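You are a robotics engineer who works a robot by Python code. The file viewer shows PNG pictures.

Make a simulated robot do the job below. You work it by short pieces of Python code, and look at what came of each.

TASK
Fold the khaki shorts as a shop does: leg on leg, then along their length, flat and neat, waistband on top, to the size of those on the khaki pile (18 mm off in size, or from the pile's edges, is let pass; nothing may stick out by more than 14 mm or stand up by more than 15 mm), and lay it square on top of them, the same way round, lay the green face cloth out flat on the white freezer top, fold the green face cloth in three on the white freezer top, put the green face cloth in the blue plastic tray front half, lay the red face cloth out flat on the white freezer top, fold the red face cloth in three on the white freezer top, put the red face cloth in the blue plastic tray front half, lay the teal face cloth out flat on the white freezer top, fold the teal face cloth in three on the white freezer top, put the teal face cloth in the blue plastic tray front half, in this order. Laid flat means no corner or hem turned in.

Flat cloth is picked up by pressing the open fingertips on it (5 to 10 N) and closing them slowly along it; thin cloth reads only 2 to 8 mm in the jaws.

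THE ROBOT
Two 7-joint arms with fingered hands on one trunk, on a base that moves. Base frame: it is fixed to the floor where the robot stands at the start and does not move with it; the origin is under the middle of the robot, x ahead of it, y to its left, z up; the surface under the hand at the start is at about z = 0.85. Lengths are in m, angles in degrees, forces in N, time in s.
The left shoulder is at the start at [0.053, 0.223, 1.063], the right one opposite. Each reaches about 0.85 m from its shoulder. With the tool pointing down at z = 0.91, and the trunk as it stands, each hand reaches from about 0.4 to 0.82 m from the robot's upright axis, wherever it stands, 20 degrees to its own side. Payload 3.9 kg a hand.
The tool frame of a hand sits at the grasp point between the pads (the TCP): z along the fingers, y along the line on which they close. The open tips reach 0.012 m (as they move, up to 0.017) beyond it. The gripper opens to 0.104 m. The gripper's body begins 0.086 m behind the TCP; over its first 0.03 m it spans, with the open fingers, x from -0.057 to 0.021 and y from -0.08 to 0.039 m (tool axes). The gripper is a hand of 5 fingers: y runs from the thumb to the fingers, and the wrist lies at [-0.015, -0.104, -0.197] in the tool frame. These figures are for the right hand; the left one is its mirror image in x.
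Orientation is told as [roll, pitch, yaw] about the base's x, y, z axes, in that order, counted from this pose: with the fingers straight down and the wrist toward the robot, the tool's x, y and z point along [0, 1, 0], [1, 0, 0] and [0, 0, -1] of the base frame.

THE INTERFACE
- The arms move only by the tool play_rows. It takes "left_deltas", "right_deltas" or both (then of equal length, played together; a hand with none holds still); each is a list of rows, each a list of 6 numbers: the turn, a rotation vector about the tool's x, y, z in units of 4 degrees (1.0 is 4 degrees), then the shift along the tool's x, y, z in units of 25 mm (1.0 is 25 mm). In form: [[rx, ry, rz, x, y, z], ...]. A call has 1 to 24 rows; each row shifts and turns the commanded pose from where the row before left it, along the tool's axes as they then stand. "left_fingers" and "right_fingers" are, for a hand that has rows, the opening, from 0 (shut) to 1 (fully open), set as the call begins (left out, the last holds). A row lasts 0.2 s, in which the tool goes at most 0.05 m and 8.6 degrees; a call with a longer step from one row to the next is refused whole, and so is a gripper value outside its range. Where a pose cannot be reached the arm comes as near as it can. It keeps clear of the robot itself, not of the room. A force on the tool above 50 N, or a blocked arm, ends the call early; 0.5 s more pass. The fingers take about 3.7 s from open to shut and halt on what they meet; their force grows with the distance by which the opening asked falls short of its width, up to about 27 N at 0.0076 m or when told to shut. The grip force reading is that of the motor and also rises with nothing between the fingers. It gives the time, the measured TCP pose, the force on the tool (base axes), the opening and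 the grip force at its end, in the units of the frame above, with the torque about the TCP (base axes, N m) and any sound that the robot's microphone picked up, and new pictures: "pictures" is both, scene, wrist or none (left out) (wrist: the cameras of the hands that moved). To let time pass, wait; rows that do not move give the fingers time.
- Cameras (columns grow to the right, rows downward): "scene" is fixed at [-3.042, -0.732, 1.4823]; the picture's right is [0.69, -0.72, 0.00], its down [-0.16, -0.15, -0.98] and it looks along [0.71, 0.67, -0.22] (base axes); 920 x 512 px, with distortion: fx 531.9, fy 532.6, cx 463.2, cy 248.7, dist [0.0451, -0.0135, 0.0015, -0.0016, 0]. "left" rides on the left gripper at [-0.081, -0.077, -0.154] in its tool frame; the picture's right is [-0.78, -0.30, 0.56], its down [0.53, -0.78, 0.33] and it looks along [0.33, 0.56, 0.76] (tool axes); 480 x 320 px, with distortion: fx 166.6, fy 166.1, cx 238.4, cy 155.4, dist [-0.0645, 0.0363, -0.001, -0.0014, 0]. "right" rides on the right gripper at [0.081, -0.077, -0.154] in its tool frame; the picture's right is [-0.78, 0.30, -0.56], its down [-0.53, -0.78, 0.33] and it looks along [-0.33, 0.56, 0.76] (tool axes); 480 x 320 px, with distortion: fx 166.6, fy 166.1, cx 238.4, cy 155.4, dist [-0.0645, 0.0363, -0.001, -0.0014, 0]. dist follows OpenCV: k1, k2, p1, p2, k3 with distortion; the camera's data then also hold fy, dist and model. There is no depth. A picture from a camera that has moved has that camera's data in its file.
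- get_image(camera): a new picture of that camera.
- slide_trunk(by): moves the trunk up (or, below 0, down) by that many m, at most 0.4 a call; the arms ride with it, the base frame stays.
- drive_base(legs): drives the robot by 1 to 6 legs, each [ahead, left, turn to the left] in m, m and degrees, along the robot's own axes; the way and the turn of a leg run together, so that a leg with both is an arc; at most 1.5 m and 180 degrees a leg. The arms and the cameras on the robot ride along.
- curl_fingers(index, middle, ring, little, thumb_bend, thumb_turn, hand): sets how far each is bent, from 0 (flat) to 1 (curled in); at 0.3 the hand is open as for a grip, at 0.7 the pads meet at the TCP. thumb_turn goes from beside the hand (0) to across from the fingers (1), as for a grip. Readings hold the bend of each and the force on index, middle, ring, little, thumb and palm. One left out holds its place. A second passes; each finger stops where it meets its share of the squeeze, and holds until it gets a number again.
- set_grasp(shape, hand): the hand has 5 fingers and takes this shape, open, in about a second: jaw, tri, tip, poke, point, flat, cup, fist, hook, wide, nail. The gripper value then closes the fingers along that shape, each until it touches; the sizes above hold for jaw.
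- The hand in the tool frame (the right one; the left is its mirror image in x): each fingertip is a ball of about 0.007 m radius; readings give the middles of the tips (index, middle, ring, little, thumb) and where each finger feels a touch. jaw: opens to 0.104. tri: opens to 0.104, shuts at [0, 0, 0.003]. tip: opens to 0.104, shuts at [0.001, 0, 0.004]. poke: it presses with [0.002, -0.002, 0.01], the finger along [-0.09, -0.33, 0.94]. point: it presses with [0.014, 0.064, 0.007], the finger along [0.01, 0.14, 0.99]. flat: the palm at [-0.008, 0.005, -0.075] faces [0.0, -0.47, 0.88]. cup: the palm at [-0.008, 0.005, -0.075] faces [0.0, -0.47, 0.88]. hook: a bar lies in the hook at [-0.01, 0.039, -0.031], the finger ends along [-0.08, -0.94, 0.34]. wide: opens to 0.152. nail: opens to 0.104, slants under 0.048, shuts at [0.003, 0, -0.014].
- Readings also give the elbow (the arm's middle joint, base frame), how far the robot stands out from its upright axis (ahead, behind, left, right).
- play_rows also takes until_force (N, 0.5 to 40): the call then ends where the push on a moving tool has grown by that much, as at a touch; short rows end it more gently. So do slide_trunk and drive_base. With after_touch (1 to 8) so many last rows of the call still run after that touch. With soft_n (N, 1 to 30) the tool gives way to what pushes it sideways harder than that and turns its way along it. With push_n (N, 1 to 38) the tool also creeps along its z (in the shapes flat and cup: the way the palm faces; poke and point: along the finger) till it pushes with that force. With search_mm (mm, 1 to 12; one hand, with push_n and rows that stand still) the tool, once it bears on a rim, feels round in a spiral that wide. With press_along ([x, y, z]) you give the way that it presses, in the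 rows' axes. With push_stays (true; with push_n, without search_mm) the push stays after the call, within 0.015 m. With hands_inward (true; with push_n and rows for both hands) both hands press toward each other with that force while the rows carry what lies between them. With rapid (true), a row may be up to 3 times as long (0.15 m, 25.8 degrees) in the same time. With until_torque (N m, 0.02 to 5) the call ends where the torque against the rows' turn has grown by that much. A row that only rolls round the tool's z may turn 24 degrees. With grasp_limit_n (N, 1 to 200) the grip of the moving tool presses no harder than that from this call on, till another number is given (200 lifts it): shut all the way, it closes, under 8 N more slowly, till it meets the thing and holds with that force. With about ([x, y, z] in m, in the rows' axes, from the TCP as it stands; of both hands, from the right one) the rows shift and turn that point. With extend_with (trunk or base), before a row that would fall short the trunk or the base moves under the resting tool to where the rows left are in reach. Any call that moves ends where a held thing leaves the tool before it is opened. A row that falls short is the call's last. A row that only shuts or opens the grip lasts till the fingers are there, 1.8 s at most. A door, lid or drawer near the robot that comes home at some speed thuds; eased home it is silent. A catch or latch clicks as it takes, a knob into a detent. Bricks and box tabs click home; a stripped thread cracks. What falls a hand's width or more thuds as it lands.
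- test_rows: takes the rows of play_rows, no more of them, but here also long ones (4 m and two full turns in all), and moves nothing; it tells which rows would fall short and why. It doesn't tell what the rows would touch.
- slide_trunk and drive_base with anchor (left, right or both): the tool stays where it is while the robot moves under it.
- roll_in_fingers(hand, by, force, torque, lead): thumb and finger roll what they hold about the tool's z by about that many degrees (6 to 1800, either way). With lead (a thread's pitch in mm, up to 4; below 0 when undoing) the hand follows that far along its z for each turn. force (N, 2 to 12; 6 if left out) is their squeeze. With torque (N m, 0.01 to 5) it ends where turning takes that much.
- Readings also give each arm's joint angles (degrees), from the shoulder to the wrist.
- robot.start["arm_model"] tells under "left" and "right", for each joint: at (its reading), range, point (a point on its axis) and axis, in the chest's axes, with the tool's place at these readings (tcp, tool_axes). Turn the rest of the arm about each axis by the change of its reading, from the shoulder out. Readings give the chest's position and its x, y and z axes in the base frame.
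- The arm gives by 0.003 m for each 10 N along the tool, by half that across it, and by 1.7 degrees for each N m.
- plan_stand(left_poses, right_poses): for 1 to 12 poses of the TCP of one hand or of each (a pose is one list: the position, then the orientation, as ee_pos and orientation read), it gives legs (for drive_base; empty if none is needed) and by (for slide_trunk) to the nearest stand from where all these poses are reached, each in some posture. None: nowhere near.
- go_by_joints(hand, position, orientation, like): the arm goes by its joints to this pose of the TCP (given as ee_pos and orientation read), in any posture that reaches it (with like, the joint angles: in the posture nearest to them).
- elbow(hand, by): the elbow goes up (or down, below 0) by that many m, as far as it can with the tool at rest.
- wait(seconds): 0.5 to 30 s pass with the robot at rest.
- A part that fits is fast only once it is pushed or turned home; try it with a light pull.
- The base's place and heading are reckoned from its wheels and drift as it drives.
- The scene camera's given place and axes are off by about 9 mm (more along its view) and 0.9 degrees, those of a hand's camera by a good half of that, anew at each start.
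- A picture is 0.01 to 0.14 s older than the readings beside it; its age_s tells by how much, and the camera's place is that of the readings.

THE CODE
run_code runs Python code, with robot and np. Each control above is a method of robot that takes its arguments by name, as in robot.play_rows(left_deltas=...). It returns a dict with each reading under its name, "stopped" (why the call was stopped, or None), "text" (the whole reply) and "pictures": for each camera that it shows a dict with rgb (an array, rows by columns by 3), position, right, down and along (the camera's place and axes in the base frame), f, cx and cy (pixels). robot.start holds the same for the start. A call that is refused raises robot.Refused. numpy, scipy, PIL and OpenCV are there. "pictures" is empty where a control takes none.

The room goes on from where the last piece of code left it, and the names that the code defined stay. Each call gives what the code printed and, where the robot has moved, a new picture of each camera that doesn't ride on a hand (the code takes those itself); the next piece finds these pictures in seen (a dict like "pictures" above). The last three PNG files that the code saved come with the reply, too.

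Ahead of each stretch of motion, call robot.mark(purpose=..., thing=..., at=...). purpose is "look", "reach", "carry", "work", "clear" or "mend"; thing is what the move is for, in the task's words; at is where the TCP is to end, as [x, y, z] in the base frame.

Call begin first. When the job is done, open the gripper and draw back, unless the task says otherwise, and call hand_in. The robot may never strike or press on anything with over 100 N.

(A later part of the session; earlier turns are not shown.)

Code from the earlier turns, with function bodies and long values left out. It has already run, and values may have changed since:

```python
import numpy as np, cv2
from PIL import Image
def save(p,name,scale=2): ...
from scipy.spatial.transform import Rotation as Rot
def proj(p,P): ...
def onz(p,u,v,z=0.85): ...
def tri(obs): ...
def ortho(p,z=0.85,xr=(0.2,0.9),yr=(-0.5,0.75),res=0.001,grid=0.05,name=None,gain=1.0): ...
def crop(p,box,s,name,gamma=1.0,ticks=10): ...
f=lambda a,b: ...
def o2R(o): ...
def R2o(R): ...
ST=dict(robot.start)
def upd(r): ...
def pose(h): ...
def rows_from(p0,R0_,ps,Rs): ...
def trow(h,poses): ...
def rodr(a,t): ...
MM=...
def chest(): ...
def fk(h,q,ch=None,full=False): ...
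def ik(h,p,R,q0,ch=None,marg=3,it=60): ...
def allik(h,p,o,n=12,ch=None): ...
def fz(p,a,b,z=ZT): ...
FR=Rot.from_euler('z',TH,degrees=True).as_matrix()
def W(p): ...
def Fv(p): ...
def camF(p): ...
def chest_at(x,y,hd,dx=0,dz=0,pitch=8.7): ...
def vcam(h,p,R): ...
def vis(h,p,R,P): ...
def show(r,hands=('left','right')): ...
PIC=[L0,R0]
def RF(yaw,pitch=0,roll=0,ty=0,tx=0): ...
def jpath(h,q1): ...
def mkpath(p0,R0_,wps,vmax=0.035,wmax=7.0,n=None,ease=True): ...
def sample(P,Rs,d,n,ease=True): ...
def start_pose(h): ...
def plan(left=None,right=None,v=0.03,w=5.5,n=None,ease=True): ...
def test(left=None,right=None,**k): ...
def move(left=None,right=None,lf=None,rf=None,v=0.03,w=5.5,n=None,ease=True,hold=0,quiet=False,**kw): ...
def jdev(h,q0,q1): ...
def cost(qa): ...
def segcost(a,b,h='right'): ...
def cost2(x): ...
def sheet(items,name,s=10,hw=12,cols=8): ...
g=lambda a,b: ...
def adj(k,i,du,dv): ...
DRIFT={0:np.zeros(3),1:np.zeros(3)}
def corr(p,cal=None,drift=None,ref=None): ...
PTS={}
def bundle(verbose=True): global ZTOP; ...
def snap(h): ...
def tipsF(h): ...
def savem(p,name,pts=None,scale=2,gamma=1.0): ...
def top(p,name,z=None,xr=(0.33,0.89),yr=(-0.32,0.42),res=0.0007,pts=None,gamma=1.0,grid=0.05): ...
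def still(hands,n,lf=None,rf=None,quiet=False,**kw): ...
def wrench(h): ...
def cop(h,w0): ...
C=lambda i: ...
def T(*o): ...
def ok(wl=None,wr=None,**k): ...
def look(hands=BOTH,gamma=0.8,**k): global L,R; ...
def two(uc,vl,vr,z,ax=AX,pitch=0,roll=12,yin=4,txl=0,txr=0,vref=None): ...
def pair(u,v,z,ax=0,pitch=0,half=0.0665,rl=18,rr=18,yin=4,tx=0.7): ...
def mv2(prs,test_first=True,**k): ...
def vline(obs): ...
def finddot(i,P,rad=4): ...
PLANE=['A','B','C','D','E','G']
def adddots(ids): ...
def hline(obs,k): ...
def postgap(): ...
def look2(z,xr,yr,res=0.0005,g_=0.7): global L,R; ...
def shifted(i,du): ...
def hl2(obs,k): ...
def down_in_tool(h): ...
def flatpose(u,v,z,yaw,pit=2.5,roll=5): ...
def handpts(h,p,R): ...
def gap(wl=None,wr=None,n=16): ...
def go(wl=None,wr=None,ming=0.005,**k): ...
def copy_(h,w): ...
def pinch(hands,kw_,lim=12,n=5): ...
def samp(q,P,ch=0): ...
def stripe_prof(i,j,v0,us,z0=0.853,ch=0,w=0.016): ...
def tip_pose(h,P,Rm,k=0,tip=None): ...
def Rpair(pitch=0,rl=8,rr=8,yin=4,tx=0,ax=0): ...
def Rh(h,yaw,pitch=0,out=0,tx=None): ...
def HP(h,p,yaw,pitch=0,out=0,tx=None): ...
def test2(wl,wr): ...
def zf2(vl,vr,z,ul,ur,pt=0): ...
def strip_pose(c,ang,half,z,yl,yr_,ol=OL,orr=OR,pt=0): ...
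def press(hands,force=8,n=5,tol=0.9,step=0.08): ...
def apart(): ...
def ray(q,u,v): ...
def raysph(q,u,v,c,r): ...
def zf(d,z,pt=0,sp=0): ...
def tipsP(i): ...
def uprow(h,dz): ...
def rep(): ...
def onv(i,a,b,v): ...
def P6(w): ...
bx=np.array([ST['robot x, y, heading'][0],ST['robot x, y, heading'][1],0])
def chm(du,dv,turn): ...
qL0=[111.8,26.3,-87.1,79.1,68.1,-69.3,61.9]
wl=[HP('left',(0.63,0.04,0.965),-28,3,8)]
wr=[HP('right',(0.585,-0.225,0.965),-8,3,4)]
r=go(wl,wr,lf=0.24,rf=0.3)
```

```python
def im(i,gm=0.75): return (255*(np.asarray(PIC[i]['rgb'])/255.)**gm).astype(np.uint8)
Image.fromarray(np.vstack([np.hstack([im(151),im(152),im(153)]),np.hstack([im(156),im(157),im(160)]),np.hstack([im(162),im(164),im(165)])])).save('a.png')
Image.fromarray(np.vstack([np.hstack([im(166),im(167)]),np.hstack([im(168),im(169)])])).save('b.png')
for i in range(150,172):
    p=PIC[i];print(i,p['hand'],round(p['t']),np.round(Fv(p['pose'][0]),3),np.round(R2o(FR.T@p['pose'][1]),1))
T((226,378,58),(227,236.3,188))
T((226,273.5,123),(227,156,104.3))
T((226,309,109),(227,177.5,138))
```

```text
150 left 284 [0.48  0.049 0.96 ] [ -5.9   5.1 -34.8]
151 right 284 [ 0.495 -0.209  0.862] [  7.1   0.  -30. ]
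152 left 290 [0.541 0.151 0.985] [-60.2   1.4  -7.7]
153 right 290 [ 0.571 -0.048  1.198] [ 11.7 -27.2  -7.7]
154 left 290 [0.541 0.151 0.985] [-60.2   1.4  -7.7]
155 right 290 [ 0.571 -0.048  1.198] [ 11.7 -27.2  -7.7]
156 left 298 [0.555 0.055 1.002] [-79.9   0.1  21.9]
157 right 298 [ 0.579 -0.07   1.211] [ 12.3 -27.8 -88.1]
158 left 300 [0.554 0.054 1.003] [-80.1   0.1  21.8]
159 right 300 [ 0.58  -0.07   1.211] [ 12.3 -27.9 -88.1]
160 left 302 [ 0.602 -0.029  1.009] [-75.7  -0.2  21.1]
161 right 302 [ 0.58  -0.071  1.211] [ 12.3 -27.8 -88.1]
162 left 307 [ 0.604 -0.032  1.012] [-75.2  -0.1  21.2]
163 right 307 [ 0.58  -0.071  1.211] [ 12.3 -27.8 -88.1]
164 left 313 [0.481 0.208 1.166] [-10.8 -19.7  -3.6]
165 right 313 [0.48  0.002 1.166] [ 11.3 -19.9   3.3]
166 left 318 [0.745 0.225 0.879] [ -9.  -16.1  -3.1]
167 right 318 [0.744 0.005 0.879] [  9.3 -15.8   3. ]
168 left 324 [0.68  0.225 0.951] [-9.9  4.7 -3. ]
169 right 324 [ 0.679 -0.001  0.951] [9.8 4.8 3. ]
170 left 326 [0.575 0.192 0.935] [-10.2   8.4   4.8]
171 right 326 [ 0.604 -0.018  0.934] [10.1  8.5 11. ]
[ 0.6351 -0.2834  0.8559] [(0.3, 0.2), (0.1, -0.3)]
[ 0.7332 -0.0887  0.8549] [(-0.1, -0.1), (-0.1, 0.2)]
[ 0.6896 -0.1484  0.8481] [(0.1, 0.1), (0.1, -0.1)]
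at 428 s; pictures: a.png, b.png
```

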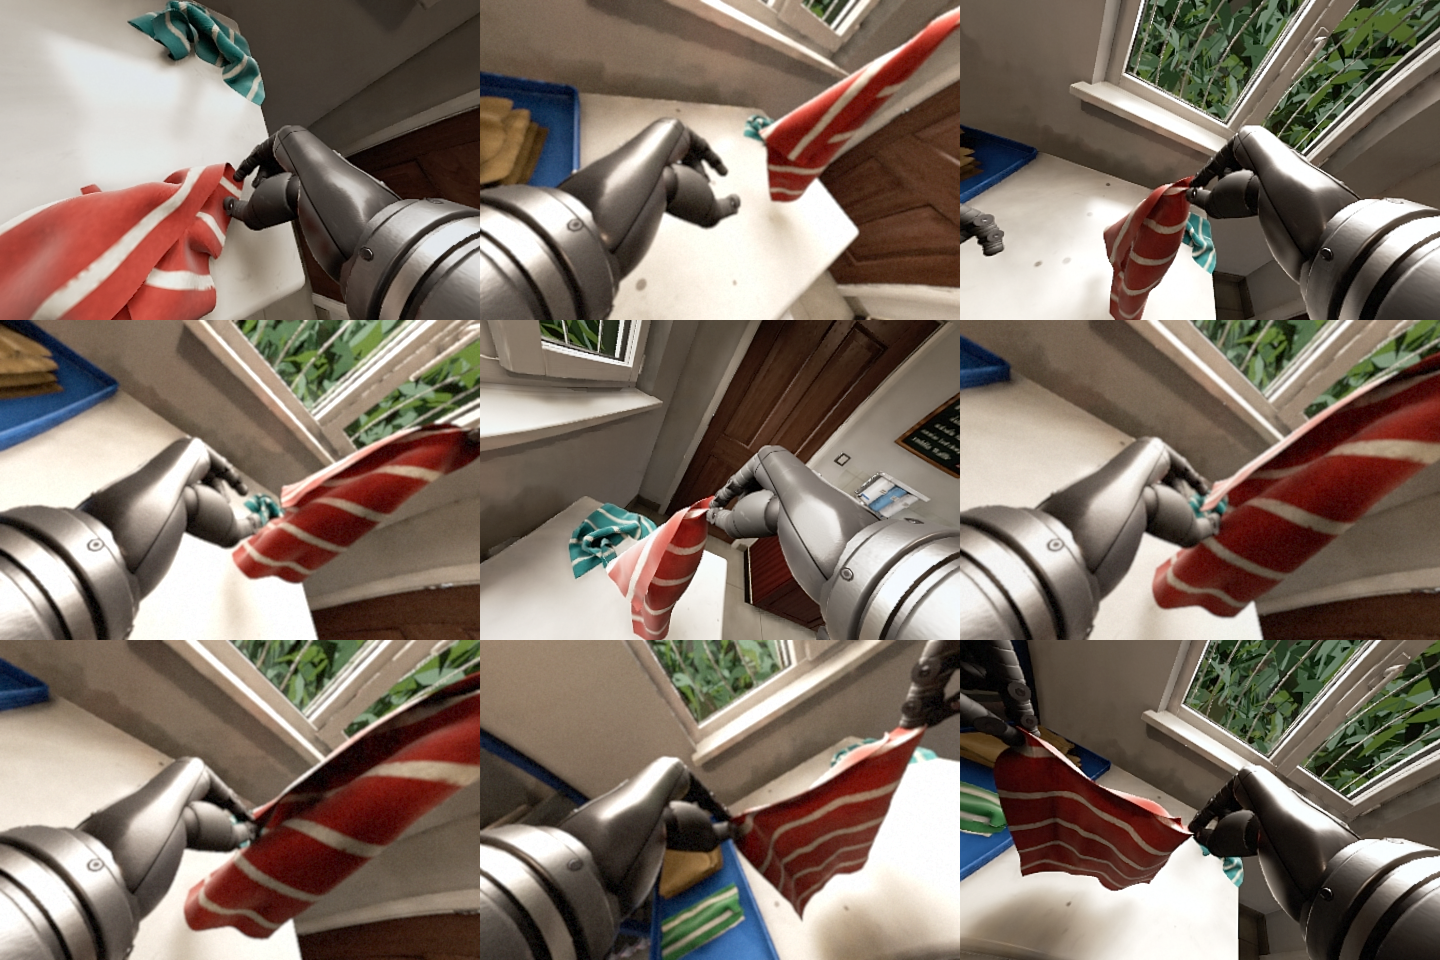

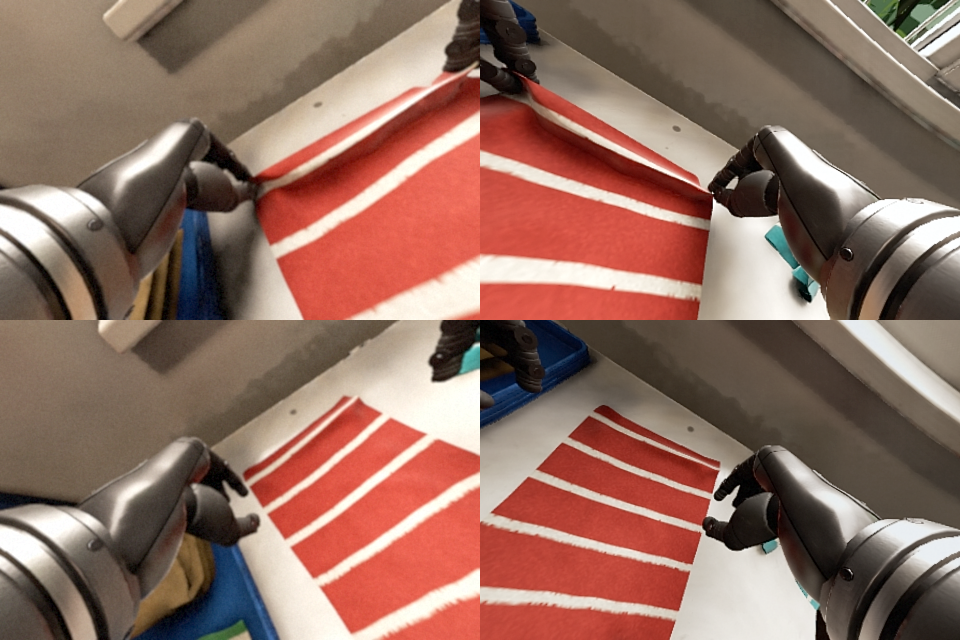

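```python
def trace(h,wps,q0=None,n=12):
    G=mkpath(*pose(h),wps);S=sample(*G,n);q=np.array(ST[h+'_joint angles'] if q0 is None else q0,float);out=[]
    for p,R_ in zip(*S):
        q,e=ik(h,p,R_,q);out.append((e,Fv(fk(h,q,None,True)[2][3]),q.copy()))
    print(h,'maxerr',round(max(o[0] for o in out),4),'min elbow z',round(min(o[1][2] for o in out),3),'end elbow',np.round(out[-1][1],3),'q',np.round(out[-1][2]))
    return out[-1][2]
wr=[HP('right',(0.655,-0.26,0.92),-80,0,3),HP('right',(0.665,-0.261,0.869),-95,0,3)]
print(ok(None,wr),gap(None,wr));trace('right',wr)
for z,pt in ((1.25,30),(1.30,35),(1.30,45)):
    w=wr+[HP('right',(0.64,-0.23,1.0),-70,5,3),HP('right',(0.59,-0.14,z),0,pt,8)];print(z,pt,ok(None,w));trace('right',w,n=30)
for z,out,yaw in ((1.06,60,0),(1.10,60,0),(1.10,70,15),(1.10,55,-15),(1.06,50,0)):
    w=[HP('left',(0.56,0.06,z),yaw,0,out,0)];print(z,out,yaw,ok(w,None));trace('left',w)
```

```text
True 0.101
right maxerr 0.0003 min elbow z 1.082 end elbow [ 0.425 -0.359  1.082] q [ 124.   16. -109.   66.  -94.  112.  -42.]
Traceback (most recent call last):
  File "code212", line 10, in <module>
    w=wr+[HP('right',(0.64,-0.23,1.0),-70,5,3),HP('right',(0.59,-0.14,z),0,pt,8)];print(z,pt,ok(None,w));trace('right',w,n=30)
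                                                                                             ~~^^^^^^^^
  File "code36", line 8, in ok
    t=robot.test_rows(**{h+'_deltas':x for h,x in o.items()})['text']
      ~~~~~~~~~~~~~~~^^^^^^^^^^^^^^^^^^^^^^^^^^^^^^^^^^^^^^^^
Refused: the rows must be a list of 1 to 24 entries
at 428 s; pictures: scene
```

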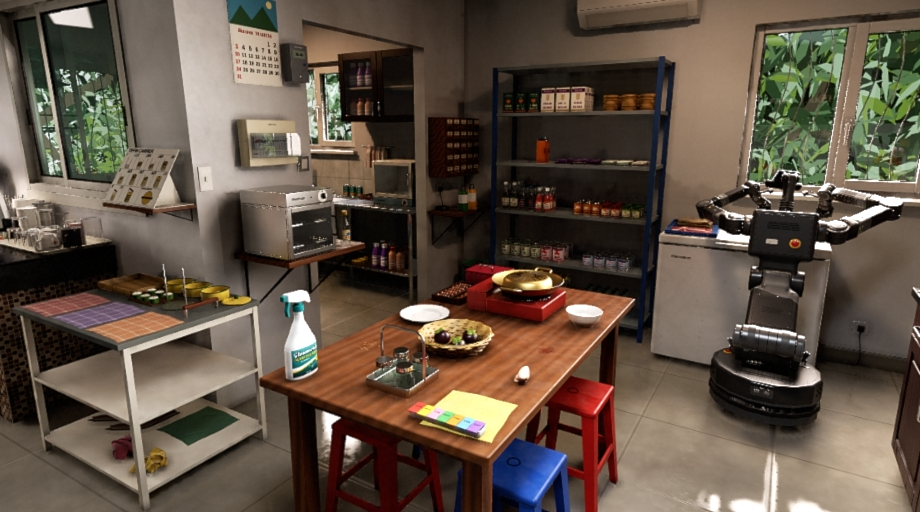

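```python
wr=[HP('right',(0.655,-0.26,0.92),-78,0,5),HP('right',(0.665,-0.261,0.869),-92,0,5)]
print(ok(None,wr));trace('right',wr)
for z,pt in ((1.25,30),(1.30,35),(1.30,45)):
    w=wr+[HP('right',(0.64,-0.23,1.0),-70,5,3),HP('right',(0.59,-0.14,z),0,pt,8)];print(z,pt);trace('right',w,n=40)
for z,out,yaw in ((1.06,60,0),(1.10,60,0),(1.10,70,15),(1.10,55,-15),(1.06,50,0),(1.0,80,22)):
    w=[HP('left',(0.56,0.0,z),yaw,0,out,0)];print(z,out,yaw,ok(w,None));trace('left',w)
```

```text
True
right maxerr 0.0003 min elbow z 1.076 end elbow [ 0.424 -0.372  1.076] q [ 123.   18. -106.   70.  -99.  112.  -42.]
1.25 30
right maxerr 0.0003 min elbow z 1.076 end elbow [ 0.306 -0.427  1.217] q [ 156.   29.  -87.   86. -100.   79. -118.]
1.3 35
right maxerr 0.0003 min elbow z 1.077 end elbow [ 0.297 -0.415  1.231] q [ 159.   26.  -86.   80. -101.   78. -122.]
1.3 45
right maxerr 0.0003 min elbow z 1.075 end elbow [ 0.287 -0.436  1.226] q [ 160.   30.  -90.   91. -111.   72. -113.]
1.06 60 0 True
left maxerr 0.0002 min elbow z 0.991 end elbow [0.333 0.408 0.991] q [103.  52. -56. 115.  85. -56.  89.]
1.1 60 0 True
left maxerr 0.0002 min elbow z 1.011 end elbow [0.342 0.399 1.011] q [108.  50. -55. 111.  89. -60.  88.]
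1.1 70 15 True
left maxerr 0.0002 min elbow z 0.999 end elbow [0.334 0.407 0.999] q [105.  52. -54. 123.  65. -60. 119.]
1.1 55 -15 True
left maxerr 0.0002 min elbow z 1.012 end elbow [0.36  0.38  1.012] q [108.  45. -53.  99. 105. -65.  63.]
1.06 50 0 True
left maxerr 0.0003 min elbow z 1.014 end elbow [0.347 0.393 1.014] q [109.  49. -58. 112.  86. -66.  85.]
1.0 80 22 True
left maxerr 0.0001 min elbow z 0.901 end elbow [0.311 0.411 0.901] q [ 78.  53. -51. 136.  29. -56. 139.]
at 428 s; pictures: scene
```

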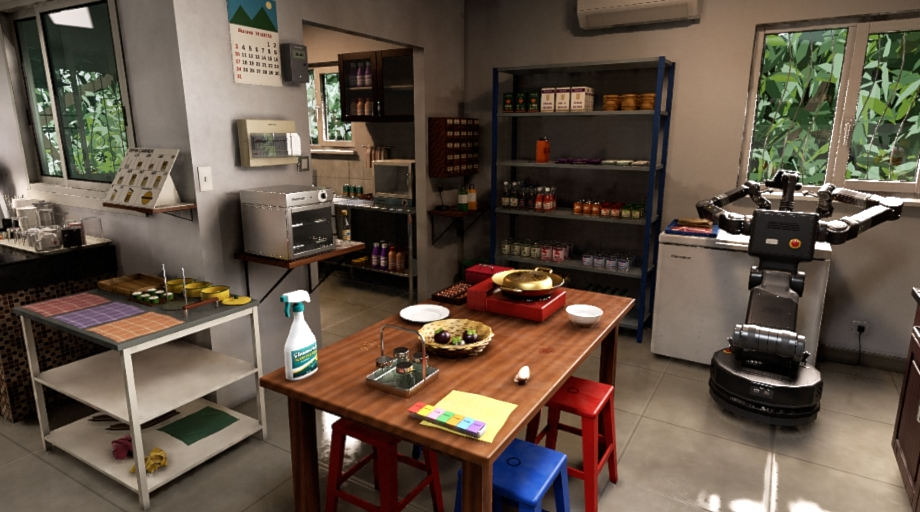

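```python
robot.mark(purpose='reach',thing='teal face cloth',at=W((0.665,-0.261,0.861)).tolist())
wr=[HP('right',(0.65,-0.258,0.92),-76,0,4),HP('right',(0.664,-0.260,0.868),-91,0,4)]
r=go(None,wr,rf=0.21,hold=1)
print(np.round(tipsF('right')[[0,4]],4))
look(('right',),xr=(0.58,0.80),yr=(-0.34,-0.12),res=0.0004,z=0.853)
```

```text
t 431.3 stopped None
right F [ 0.6633 -0.259   0.8673] oF [  3.6  -0.1 -90.8] force [0.2, 0.2, -0.1] open 0.0221 grip 0.0 ff [0.1, 0.1, 0.1, 0.1, 0.0, 0.1] q [129.1, 15.9, -117.8, 70.3, -88.6, 105.0, -43.1] elb [0.48, -0.261, 1.109]
   right joints allow a turn about the tool's z of : [50.0, -120.0]
[[ 0.663  -0.276   0.8639]
 [ 0.6634 -0.24    0.8644]]
pics [228]
at 431 s; pictures: scene, R.png, T.png
```

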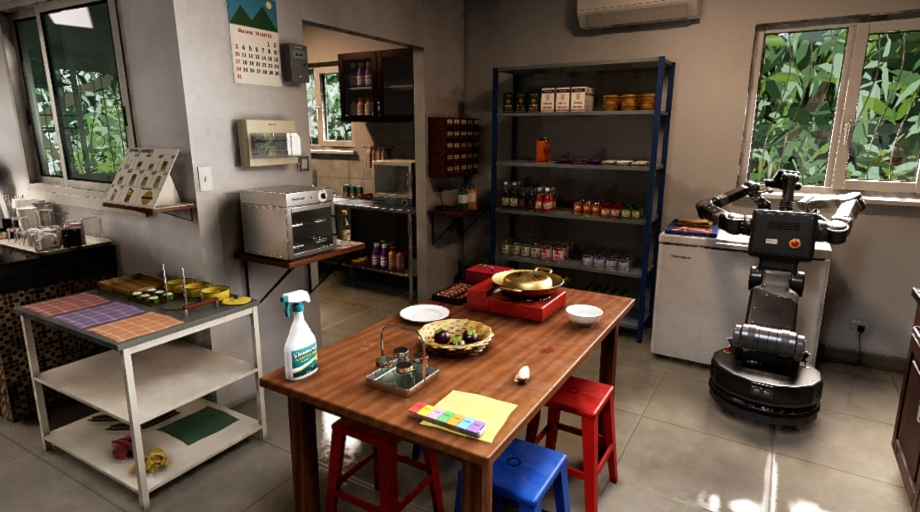

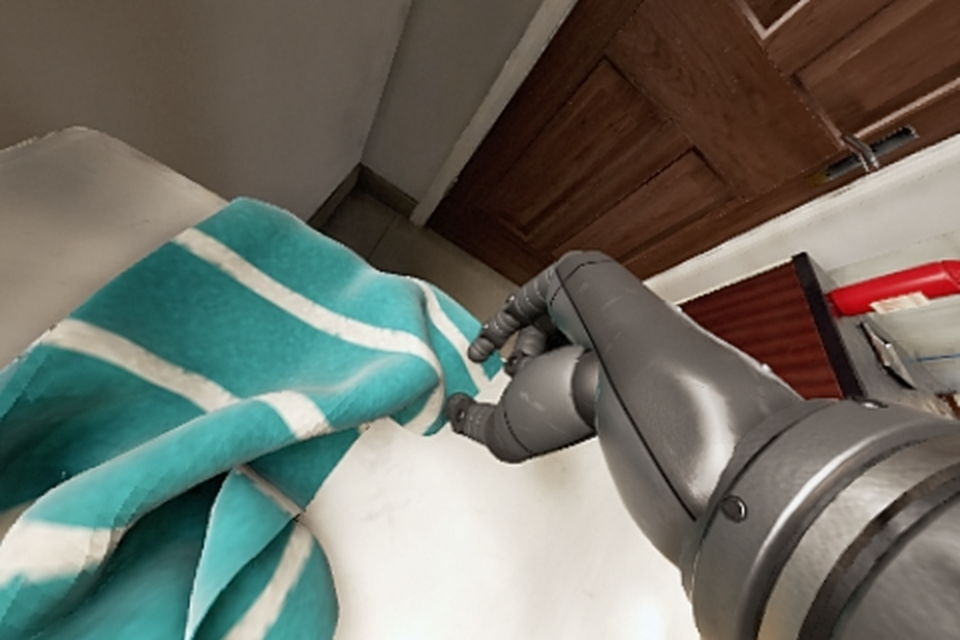

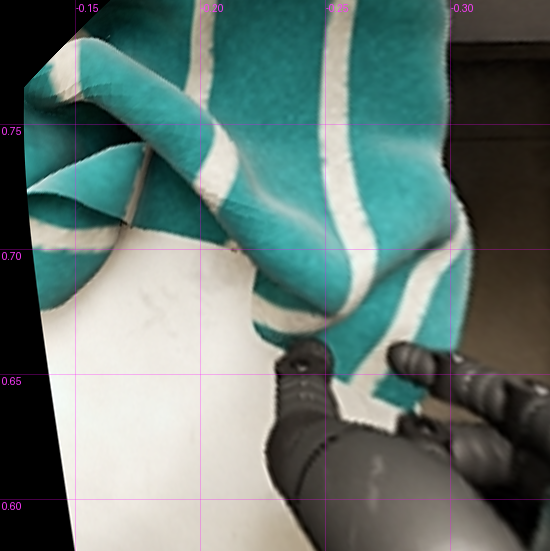

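```python
robot.mark(purpose='work',thing='teal face cloth',at=W((0.664,-0.262,0.861)).tolist())
r=go(None,[HP('right',(0.6645,-0.262,0.865),-91,0,4)],n=1,quiet=True)
kw=press(('right',),6.5)
print(np.round(tipsF('right')[[0,4]],4))
pinch(('right',),kw,lim=12,n=4)
print(np.round(tipsF('right')[[0,4]],4))
look(('right',),xr=(0.58,0.80),yr=(-0.34,-0.12),res=0.0004,z=0.853)
```

```text
{'right': ([-3.8, 9.2], 17.6, 0.8621)}
[[ 0.6644 -0.2791  0.8587]
 [ 0.6654 -0.244   0.8594]]
t 436.2 stopped None
right F [ 0.665  -0.2616  0.8616] oF [  4.3   0.2 -91.2] force [1.2, 0.9, 7.4] open 0.0 grip 12.1 ff [0.0, 0.0, 0.0, 0.1, 0.0, 0.0] q [128.4, 16.4, -117.9, 70.5, -89.2, 104.1, -42.3] elb [0.481, -0.263, 1.106]
   left_mean force : [0.27, -0.22, -0.07]
   right_mean force : [1.05, 0.91, 6.21]
   right joints allow a turn about the tool's z of : [50.0, -120.0]
right tips apart 0.0094
[[ 0.6672 -0.266   0.8577]
 [ 0.6651 -0.2569  0.8584]]
pics [229]
at 436 s; pictures: scene, R.png, T.png
```

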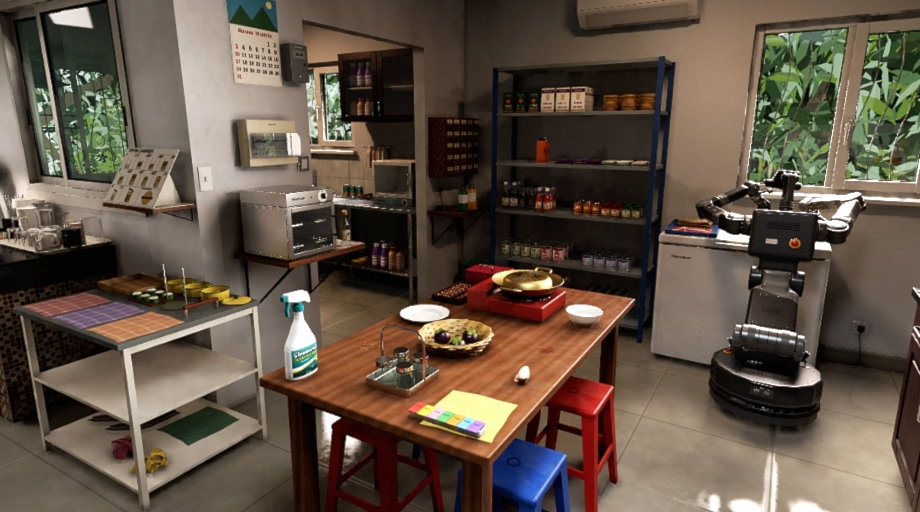

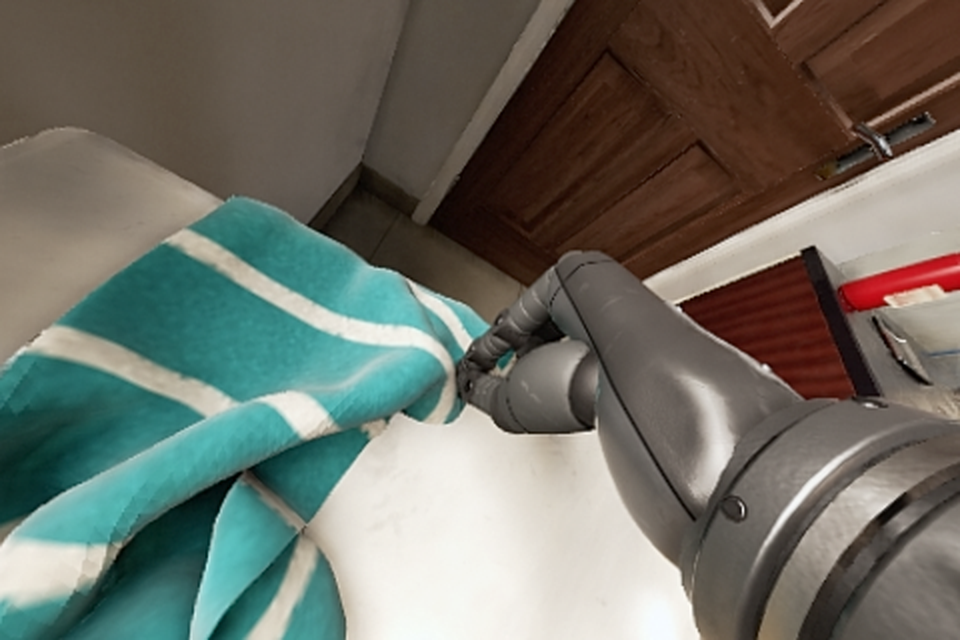

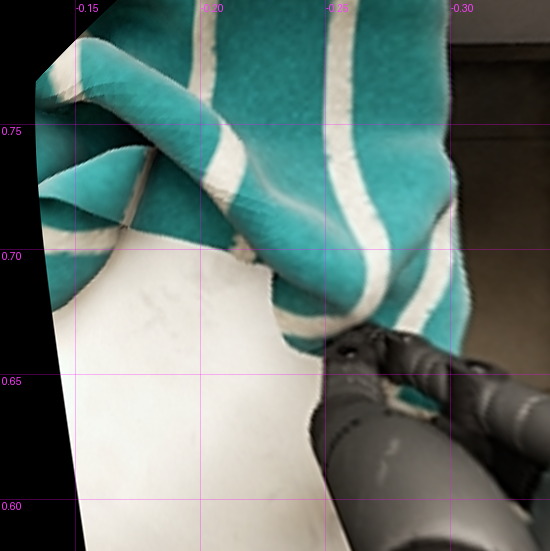

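```python
L=snap('left')
crop(L,(330,20,420,90),11,'a.png',0.6,ticks=5)
crop(PIC[229],(195,135,285,225),10,'b.png',0.6,ticks=5)
crop(PIC[228],(195,135,285,225),10,'c.png',0.6,ticks=5)
print(ST['right_fingertips'],ST['right_bend'])
```

```text
[[0.002, 0.0044, 0.004], [-0.0089, -0.0028, -0.0585], [-0.0258, -0.0063, -0.0644], [-0.0368, -0.0061, -0.0701], [-0.0003, -0.0047, 0.0032]] [0.69, 1.0, 1.0, 1.0, 0.7, 1.0]
at 436 s; pictures: a.png, b.png, c.png
```

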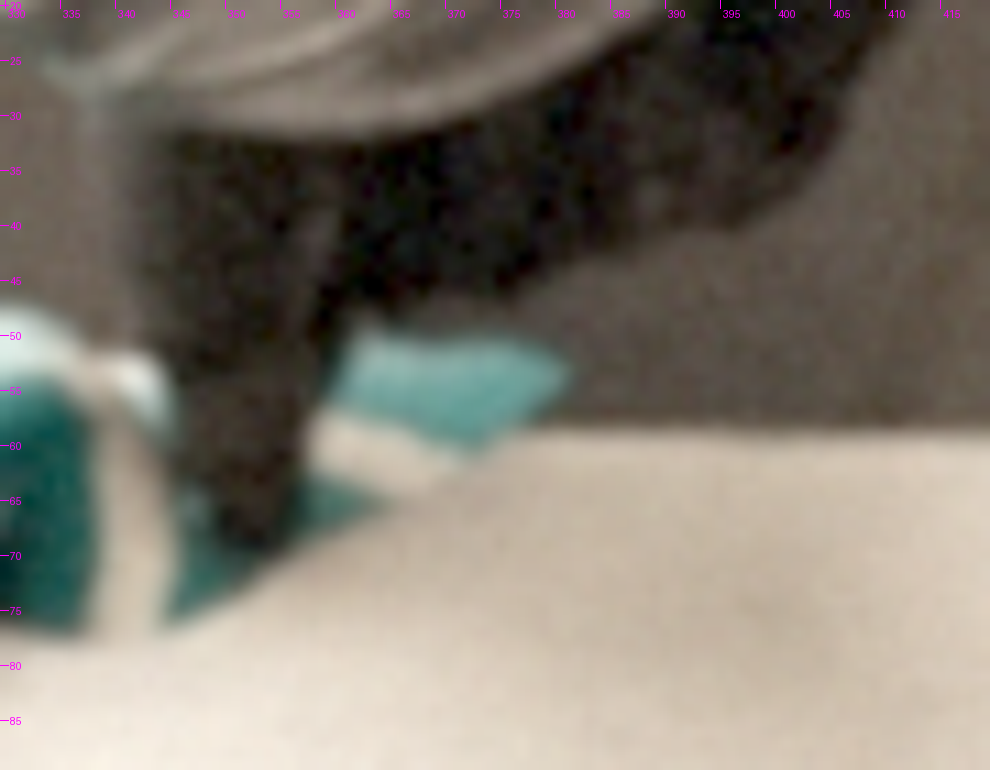

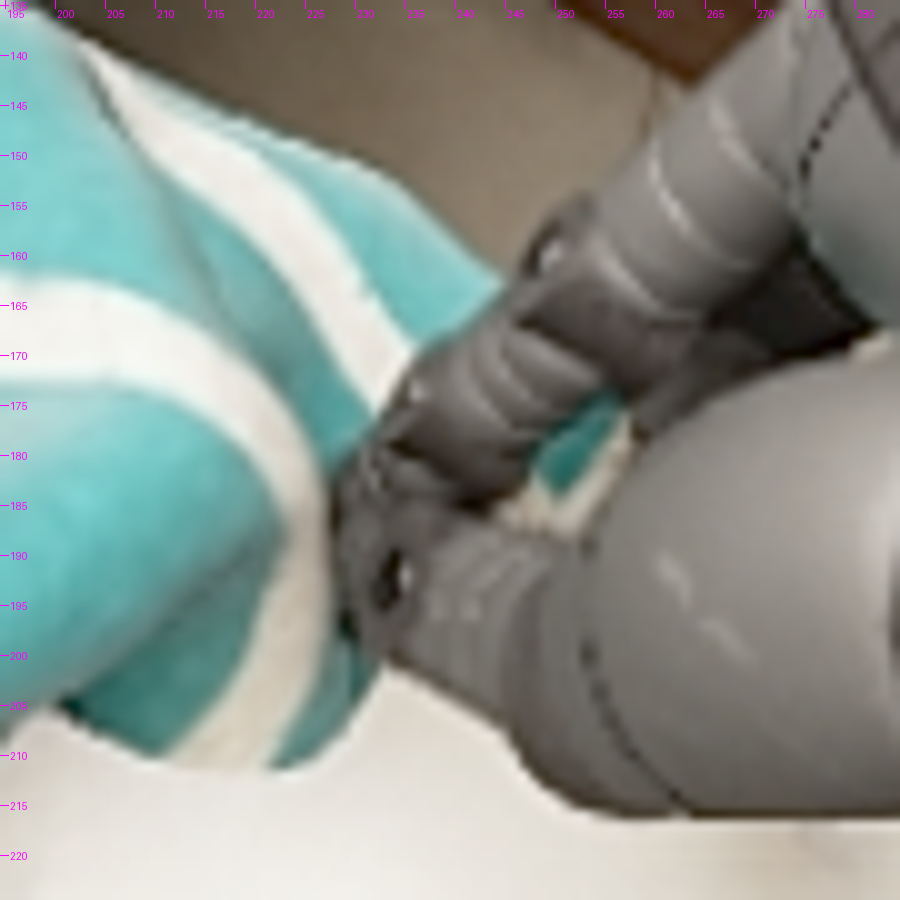

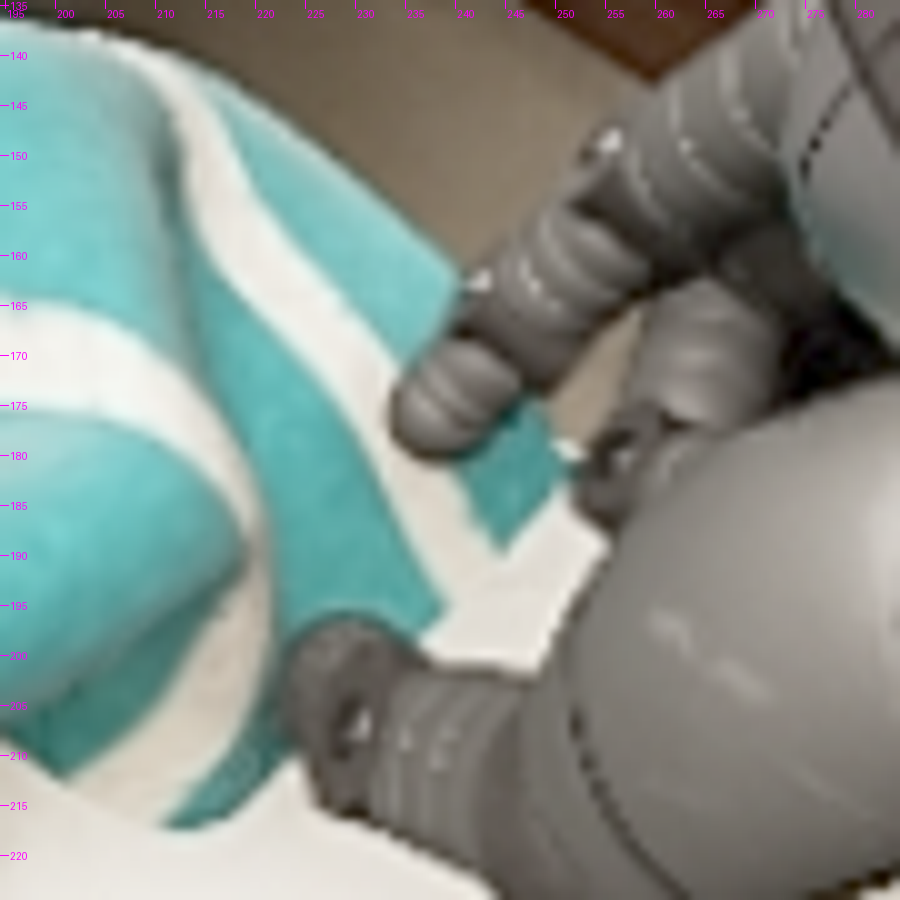

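```python
robot.mark(purpose='mend',thing='teal face cloth',at=W((0.61,-0.235,0.861)).tolist())
pr=Fv(pose('right')[0])
r=go(None,[HP('right',(pr[0]-0.06,pr[1]+0.028,pr[2]+0.0012),-91,0,4)],n=6,quiet=True)
print(ST['right_wrist_force'])
r=go(None,[HP('right',(0.606,-0.234,0.878),-95,0,4),HP('right',(0.604,-0.238,0.895),-112,0,5)],n=5,rf=0.28)
look(xr=(0.52,0.86),yr=(-0.34,-0.04),res=0.0006,z=0.853)
```

```text
[1.3, 0.3, 4.0]
t 440.0 stopped None
right F [ 0.605  -0.2384  0.892 ] oF [   4.7    0.3 -111.9] force [0.0, 0.2, 0.1] open 0.0307 grip 0.2 ff [0.0, 0.0, 0.0, 0.1, 0.0, 0.0] q [135.8, 13.0, -122.6, 74.0, -70.1, 110.7, -19.7] elb [0.464, -0.249, 1.143]
   right joints allow a turn about the tool's z of : [200.0, -150.0]
pics [231, 232]
at 440 s; pictures: scene, L.png, R.png, T.png
```

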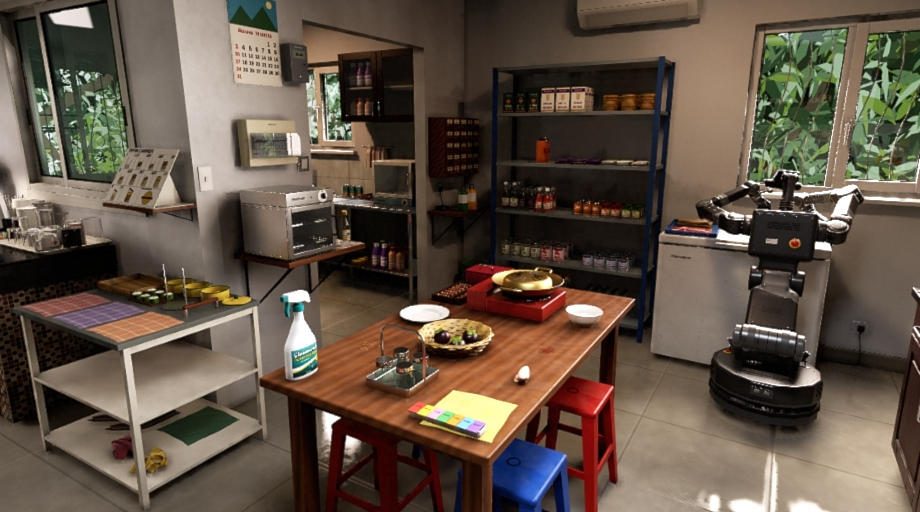

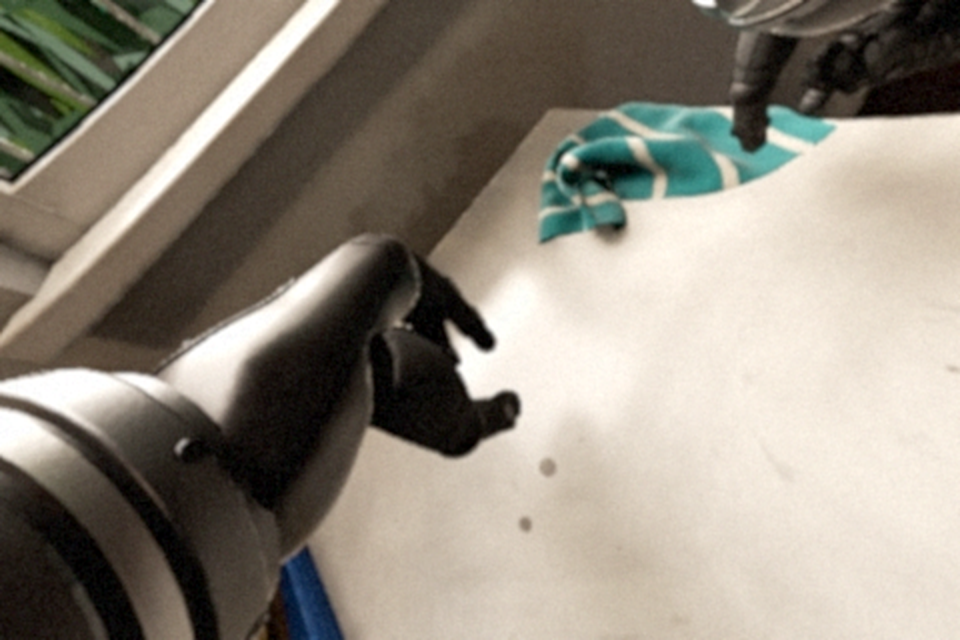

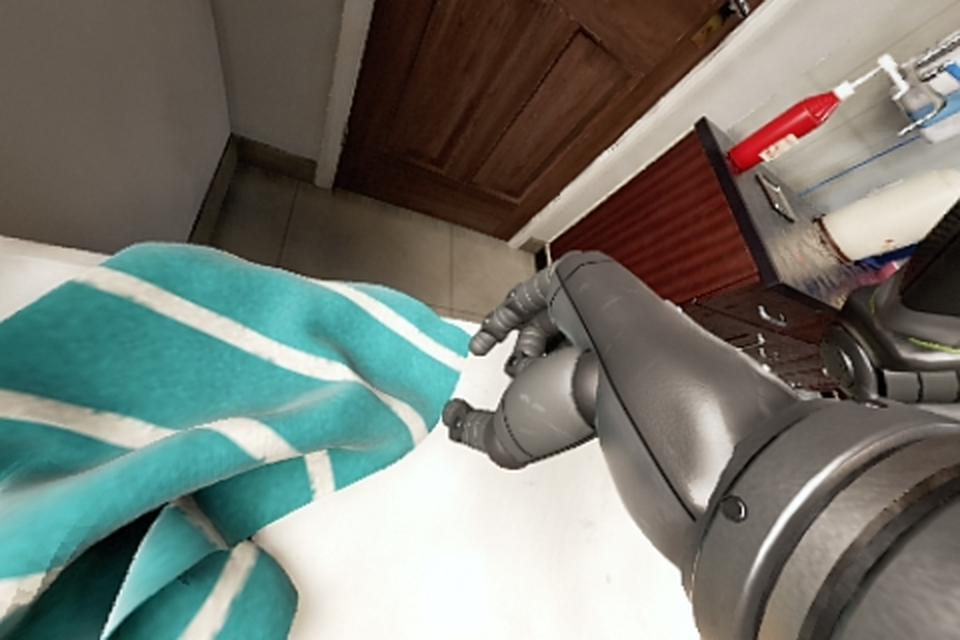

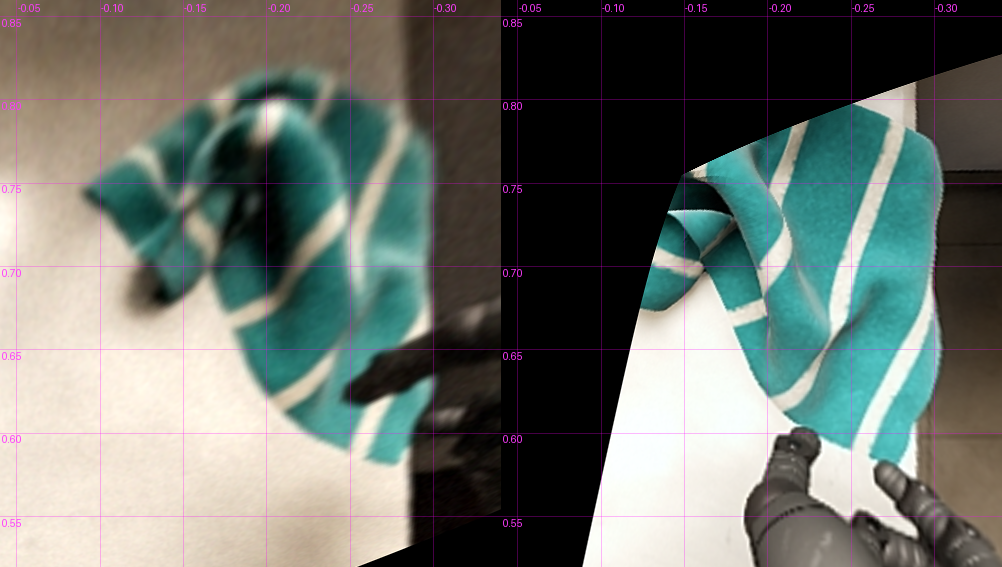

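```python
r=go(None,[HP('right',(0.6055,-0.251,0.879),-109,0,4),HP('right',(0.606,-0.253,0.866),-108,0,4)],n=4,hold=1,quiet=True)
kw=press(('right',),7.5,tol=0.5)
print(np.round(tipsF('right')[[0,4]],4))
look(('right',),xr=(0.54,0.76),yr=(-0.34,-0.12),res=0.0004,z=0.853)
```

```text
{'right': ([5.4, 4.8], 11.5, 0.8598)}
[[ 0.6033 -0.2638  0.8572]
 [ 0.6109 -0.2421  0.859 ]]
pics [233]
at 443 s; pictures: scene, R.png, T.png
```

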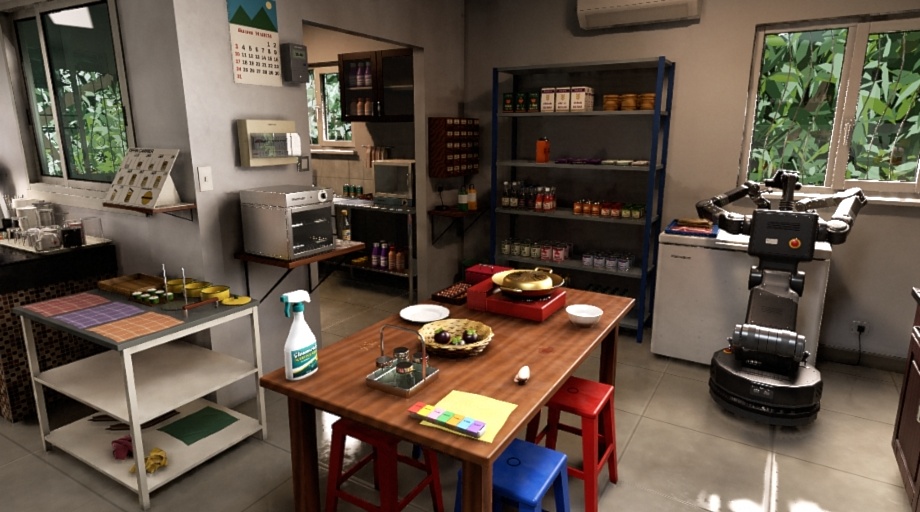

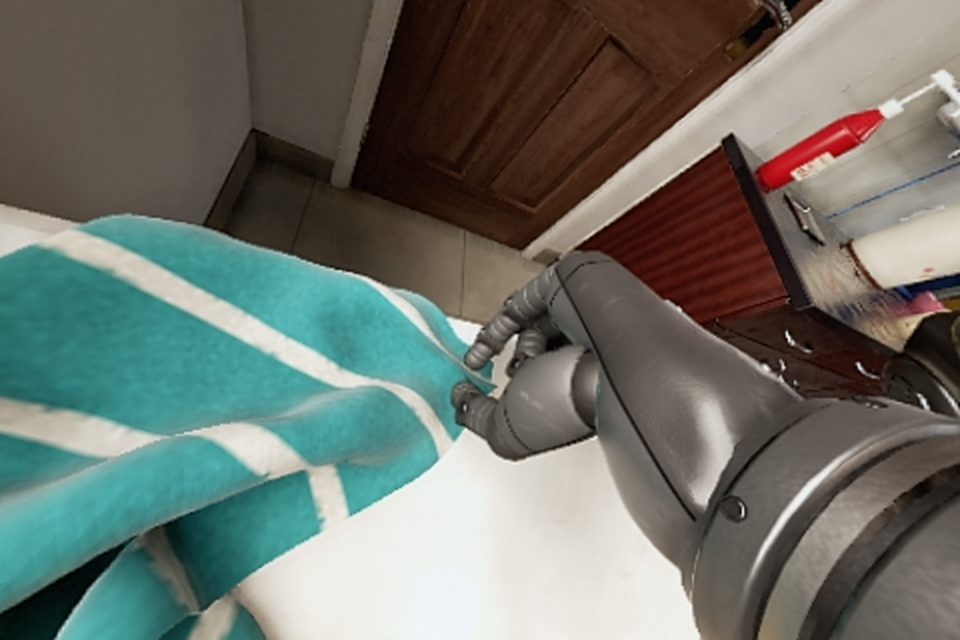

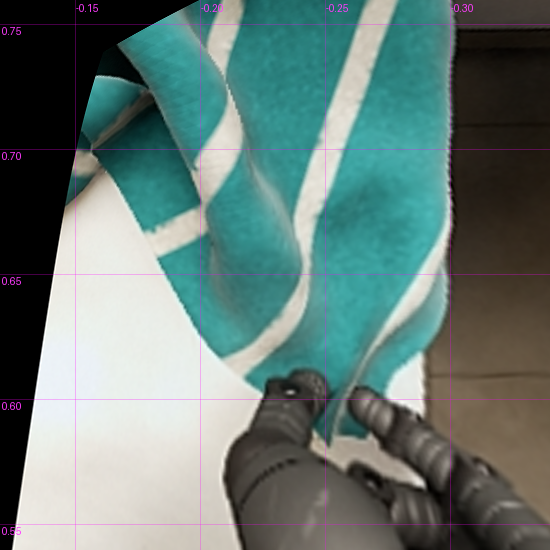

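```python
robot.mark(purpose='work',thing='teal face cloth',at=W((0.606,-0.253,0.861)).tolist())
pinch(('right',),dict(push_n=3,press_along=down_in_tool('right')),lim=10,n=3)
print(np.round(tipsF('right')[[0,4]],4))
R=snap('right');crop(R,(195,135,285,225),10,'b.png',0.6,ticks=5)
```

```text
t 444.1 stopped None
right F [ 0.6055 -0.2527  0.86  ] oF [   4.     0.2 -107.8] force [0.7, -0.5, 3.3] open 0.0118 grip 10.0 ff [0.0, 0.0, 0.0, 0.0, 0.1, 0.0] q [133.7, 15.8, -123.6, 78.3, -73.9, 106.8, -21.5] elb [0.47, -0.263, 1.131]
   left_mean force : [0.44, -0.04, 0.15]
   right_mean force : [0.33, -0.11, 2.94]
   right joints allow a turn about the tool's z of : [200.0, -150.0]
right tips apart 0.0147
[[ 0.6048 -0.2592  0.8581]
 [ 0.6082 -0.245   0.8591]]
at 444 s; pictures: scene, b.png
```

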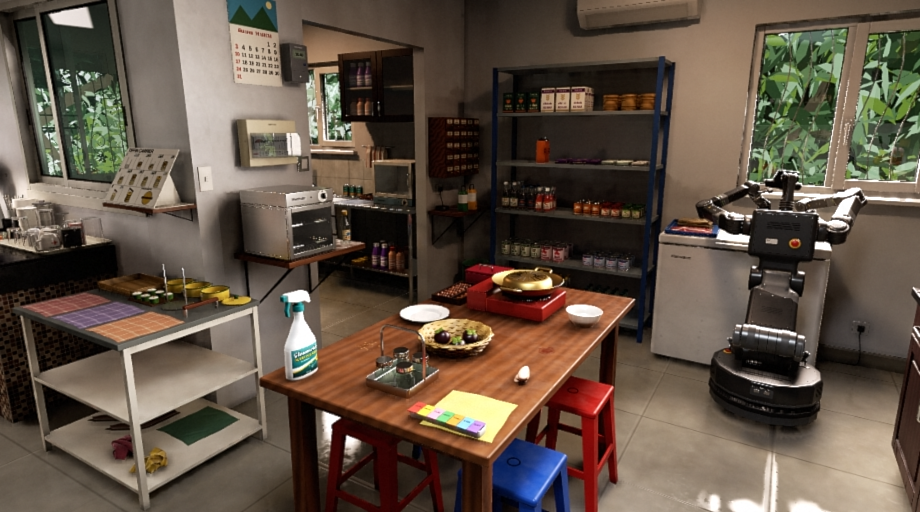

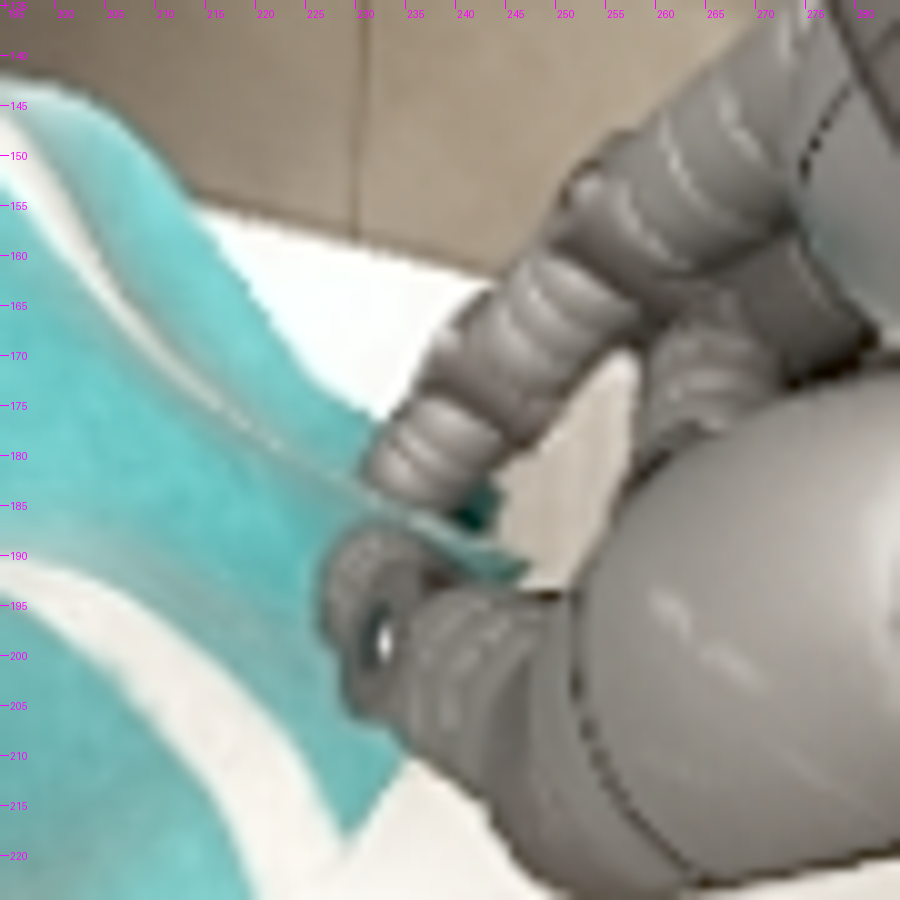

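```python
robot.mark(purpose='carry',thing='teal face cloth',at=W((0.60,-0.15,1.29)).tolist())
wr=[HP('right',(0.61,-0.24,0.94),-98,2,4),HP('right',(0.62,-0.19,1.11),-55,16,5),HP('right',(0.60,-0.15,1.29),-12,35,8)]
wl=[HP('left',(0.615,0.055,0.985),-24,2,18,0),HP('left',(0.585,0.075,1.04),-13,0,40,0),HP('left',(0.565,0.04,1.085),-3,0,58,0)]
print(gap(wl,wr));trace('left',wl);trace('right',wr,n=30)
r=go(wl,wr,n=21,hold=3,lf=0.35)
apart()
r=upd(robot.wait(seconds=1.0))
L=snap('left');R=snap('right');savem(L,'L.png',None,2,0.7);savem(R,'R.png',None,2,0.7);print(L['id'],R['id'])
```

```text
0.114
left maxerr 0.0002 min elbow z 1.004 end elbow [0.319 0.419 1.004] q [107.  55. -55. 108.  98. -59.  75.]
right maxerr 0.0003 min elbow z 1.134 end elbow [ 0.269 -0.391  1.259] q [ 167.   22. -101.   80. -100.   79. -111.]
t 449.8 stopped None
left F [0.5651 0.0396 1.0846] oF [-58.   -0.3  -3.2] force [1.2, -0.4, -0.1] open 0.0349 grip 0.1 ff [0.0, 0.1, 0.1, 0.1, 0.0, 0.0] q [107.1, 54.7, -55.2, 107.9, 97.3, -59.1, 75.2] elb [0.222, 0.478, 1.004]
right F [ 0.6007 -0.1491  1.2884] oF [  7.9 -34.8 -12. ] force [0.3, 0.0, -0.1] open 0.0093 grip 10.5 ff [0.1, 0.1, 0.0, 0.1, 0.1, 0.0] q [155.7, 22.6, -82.9, 80.1, -112.1, 89.5, -114.4] elb [0.389, -0.317, 1.227]
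   left_mean force : [1.11, -0.39, -0.03]
   right_mean force : [0.18, 0.08, -0.15]
   left joints allow a turn about the tool's z of : [150.0, -130.0]
   right joints allow a turn about the tool's z of : [80.0, -40.0]
{'left': 0.0508, 'right': 0.0151}
235 236
at 451 s; pictures: scene, L.png, R.png
```

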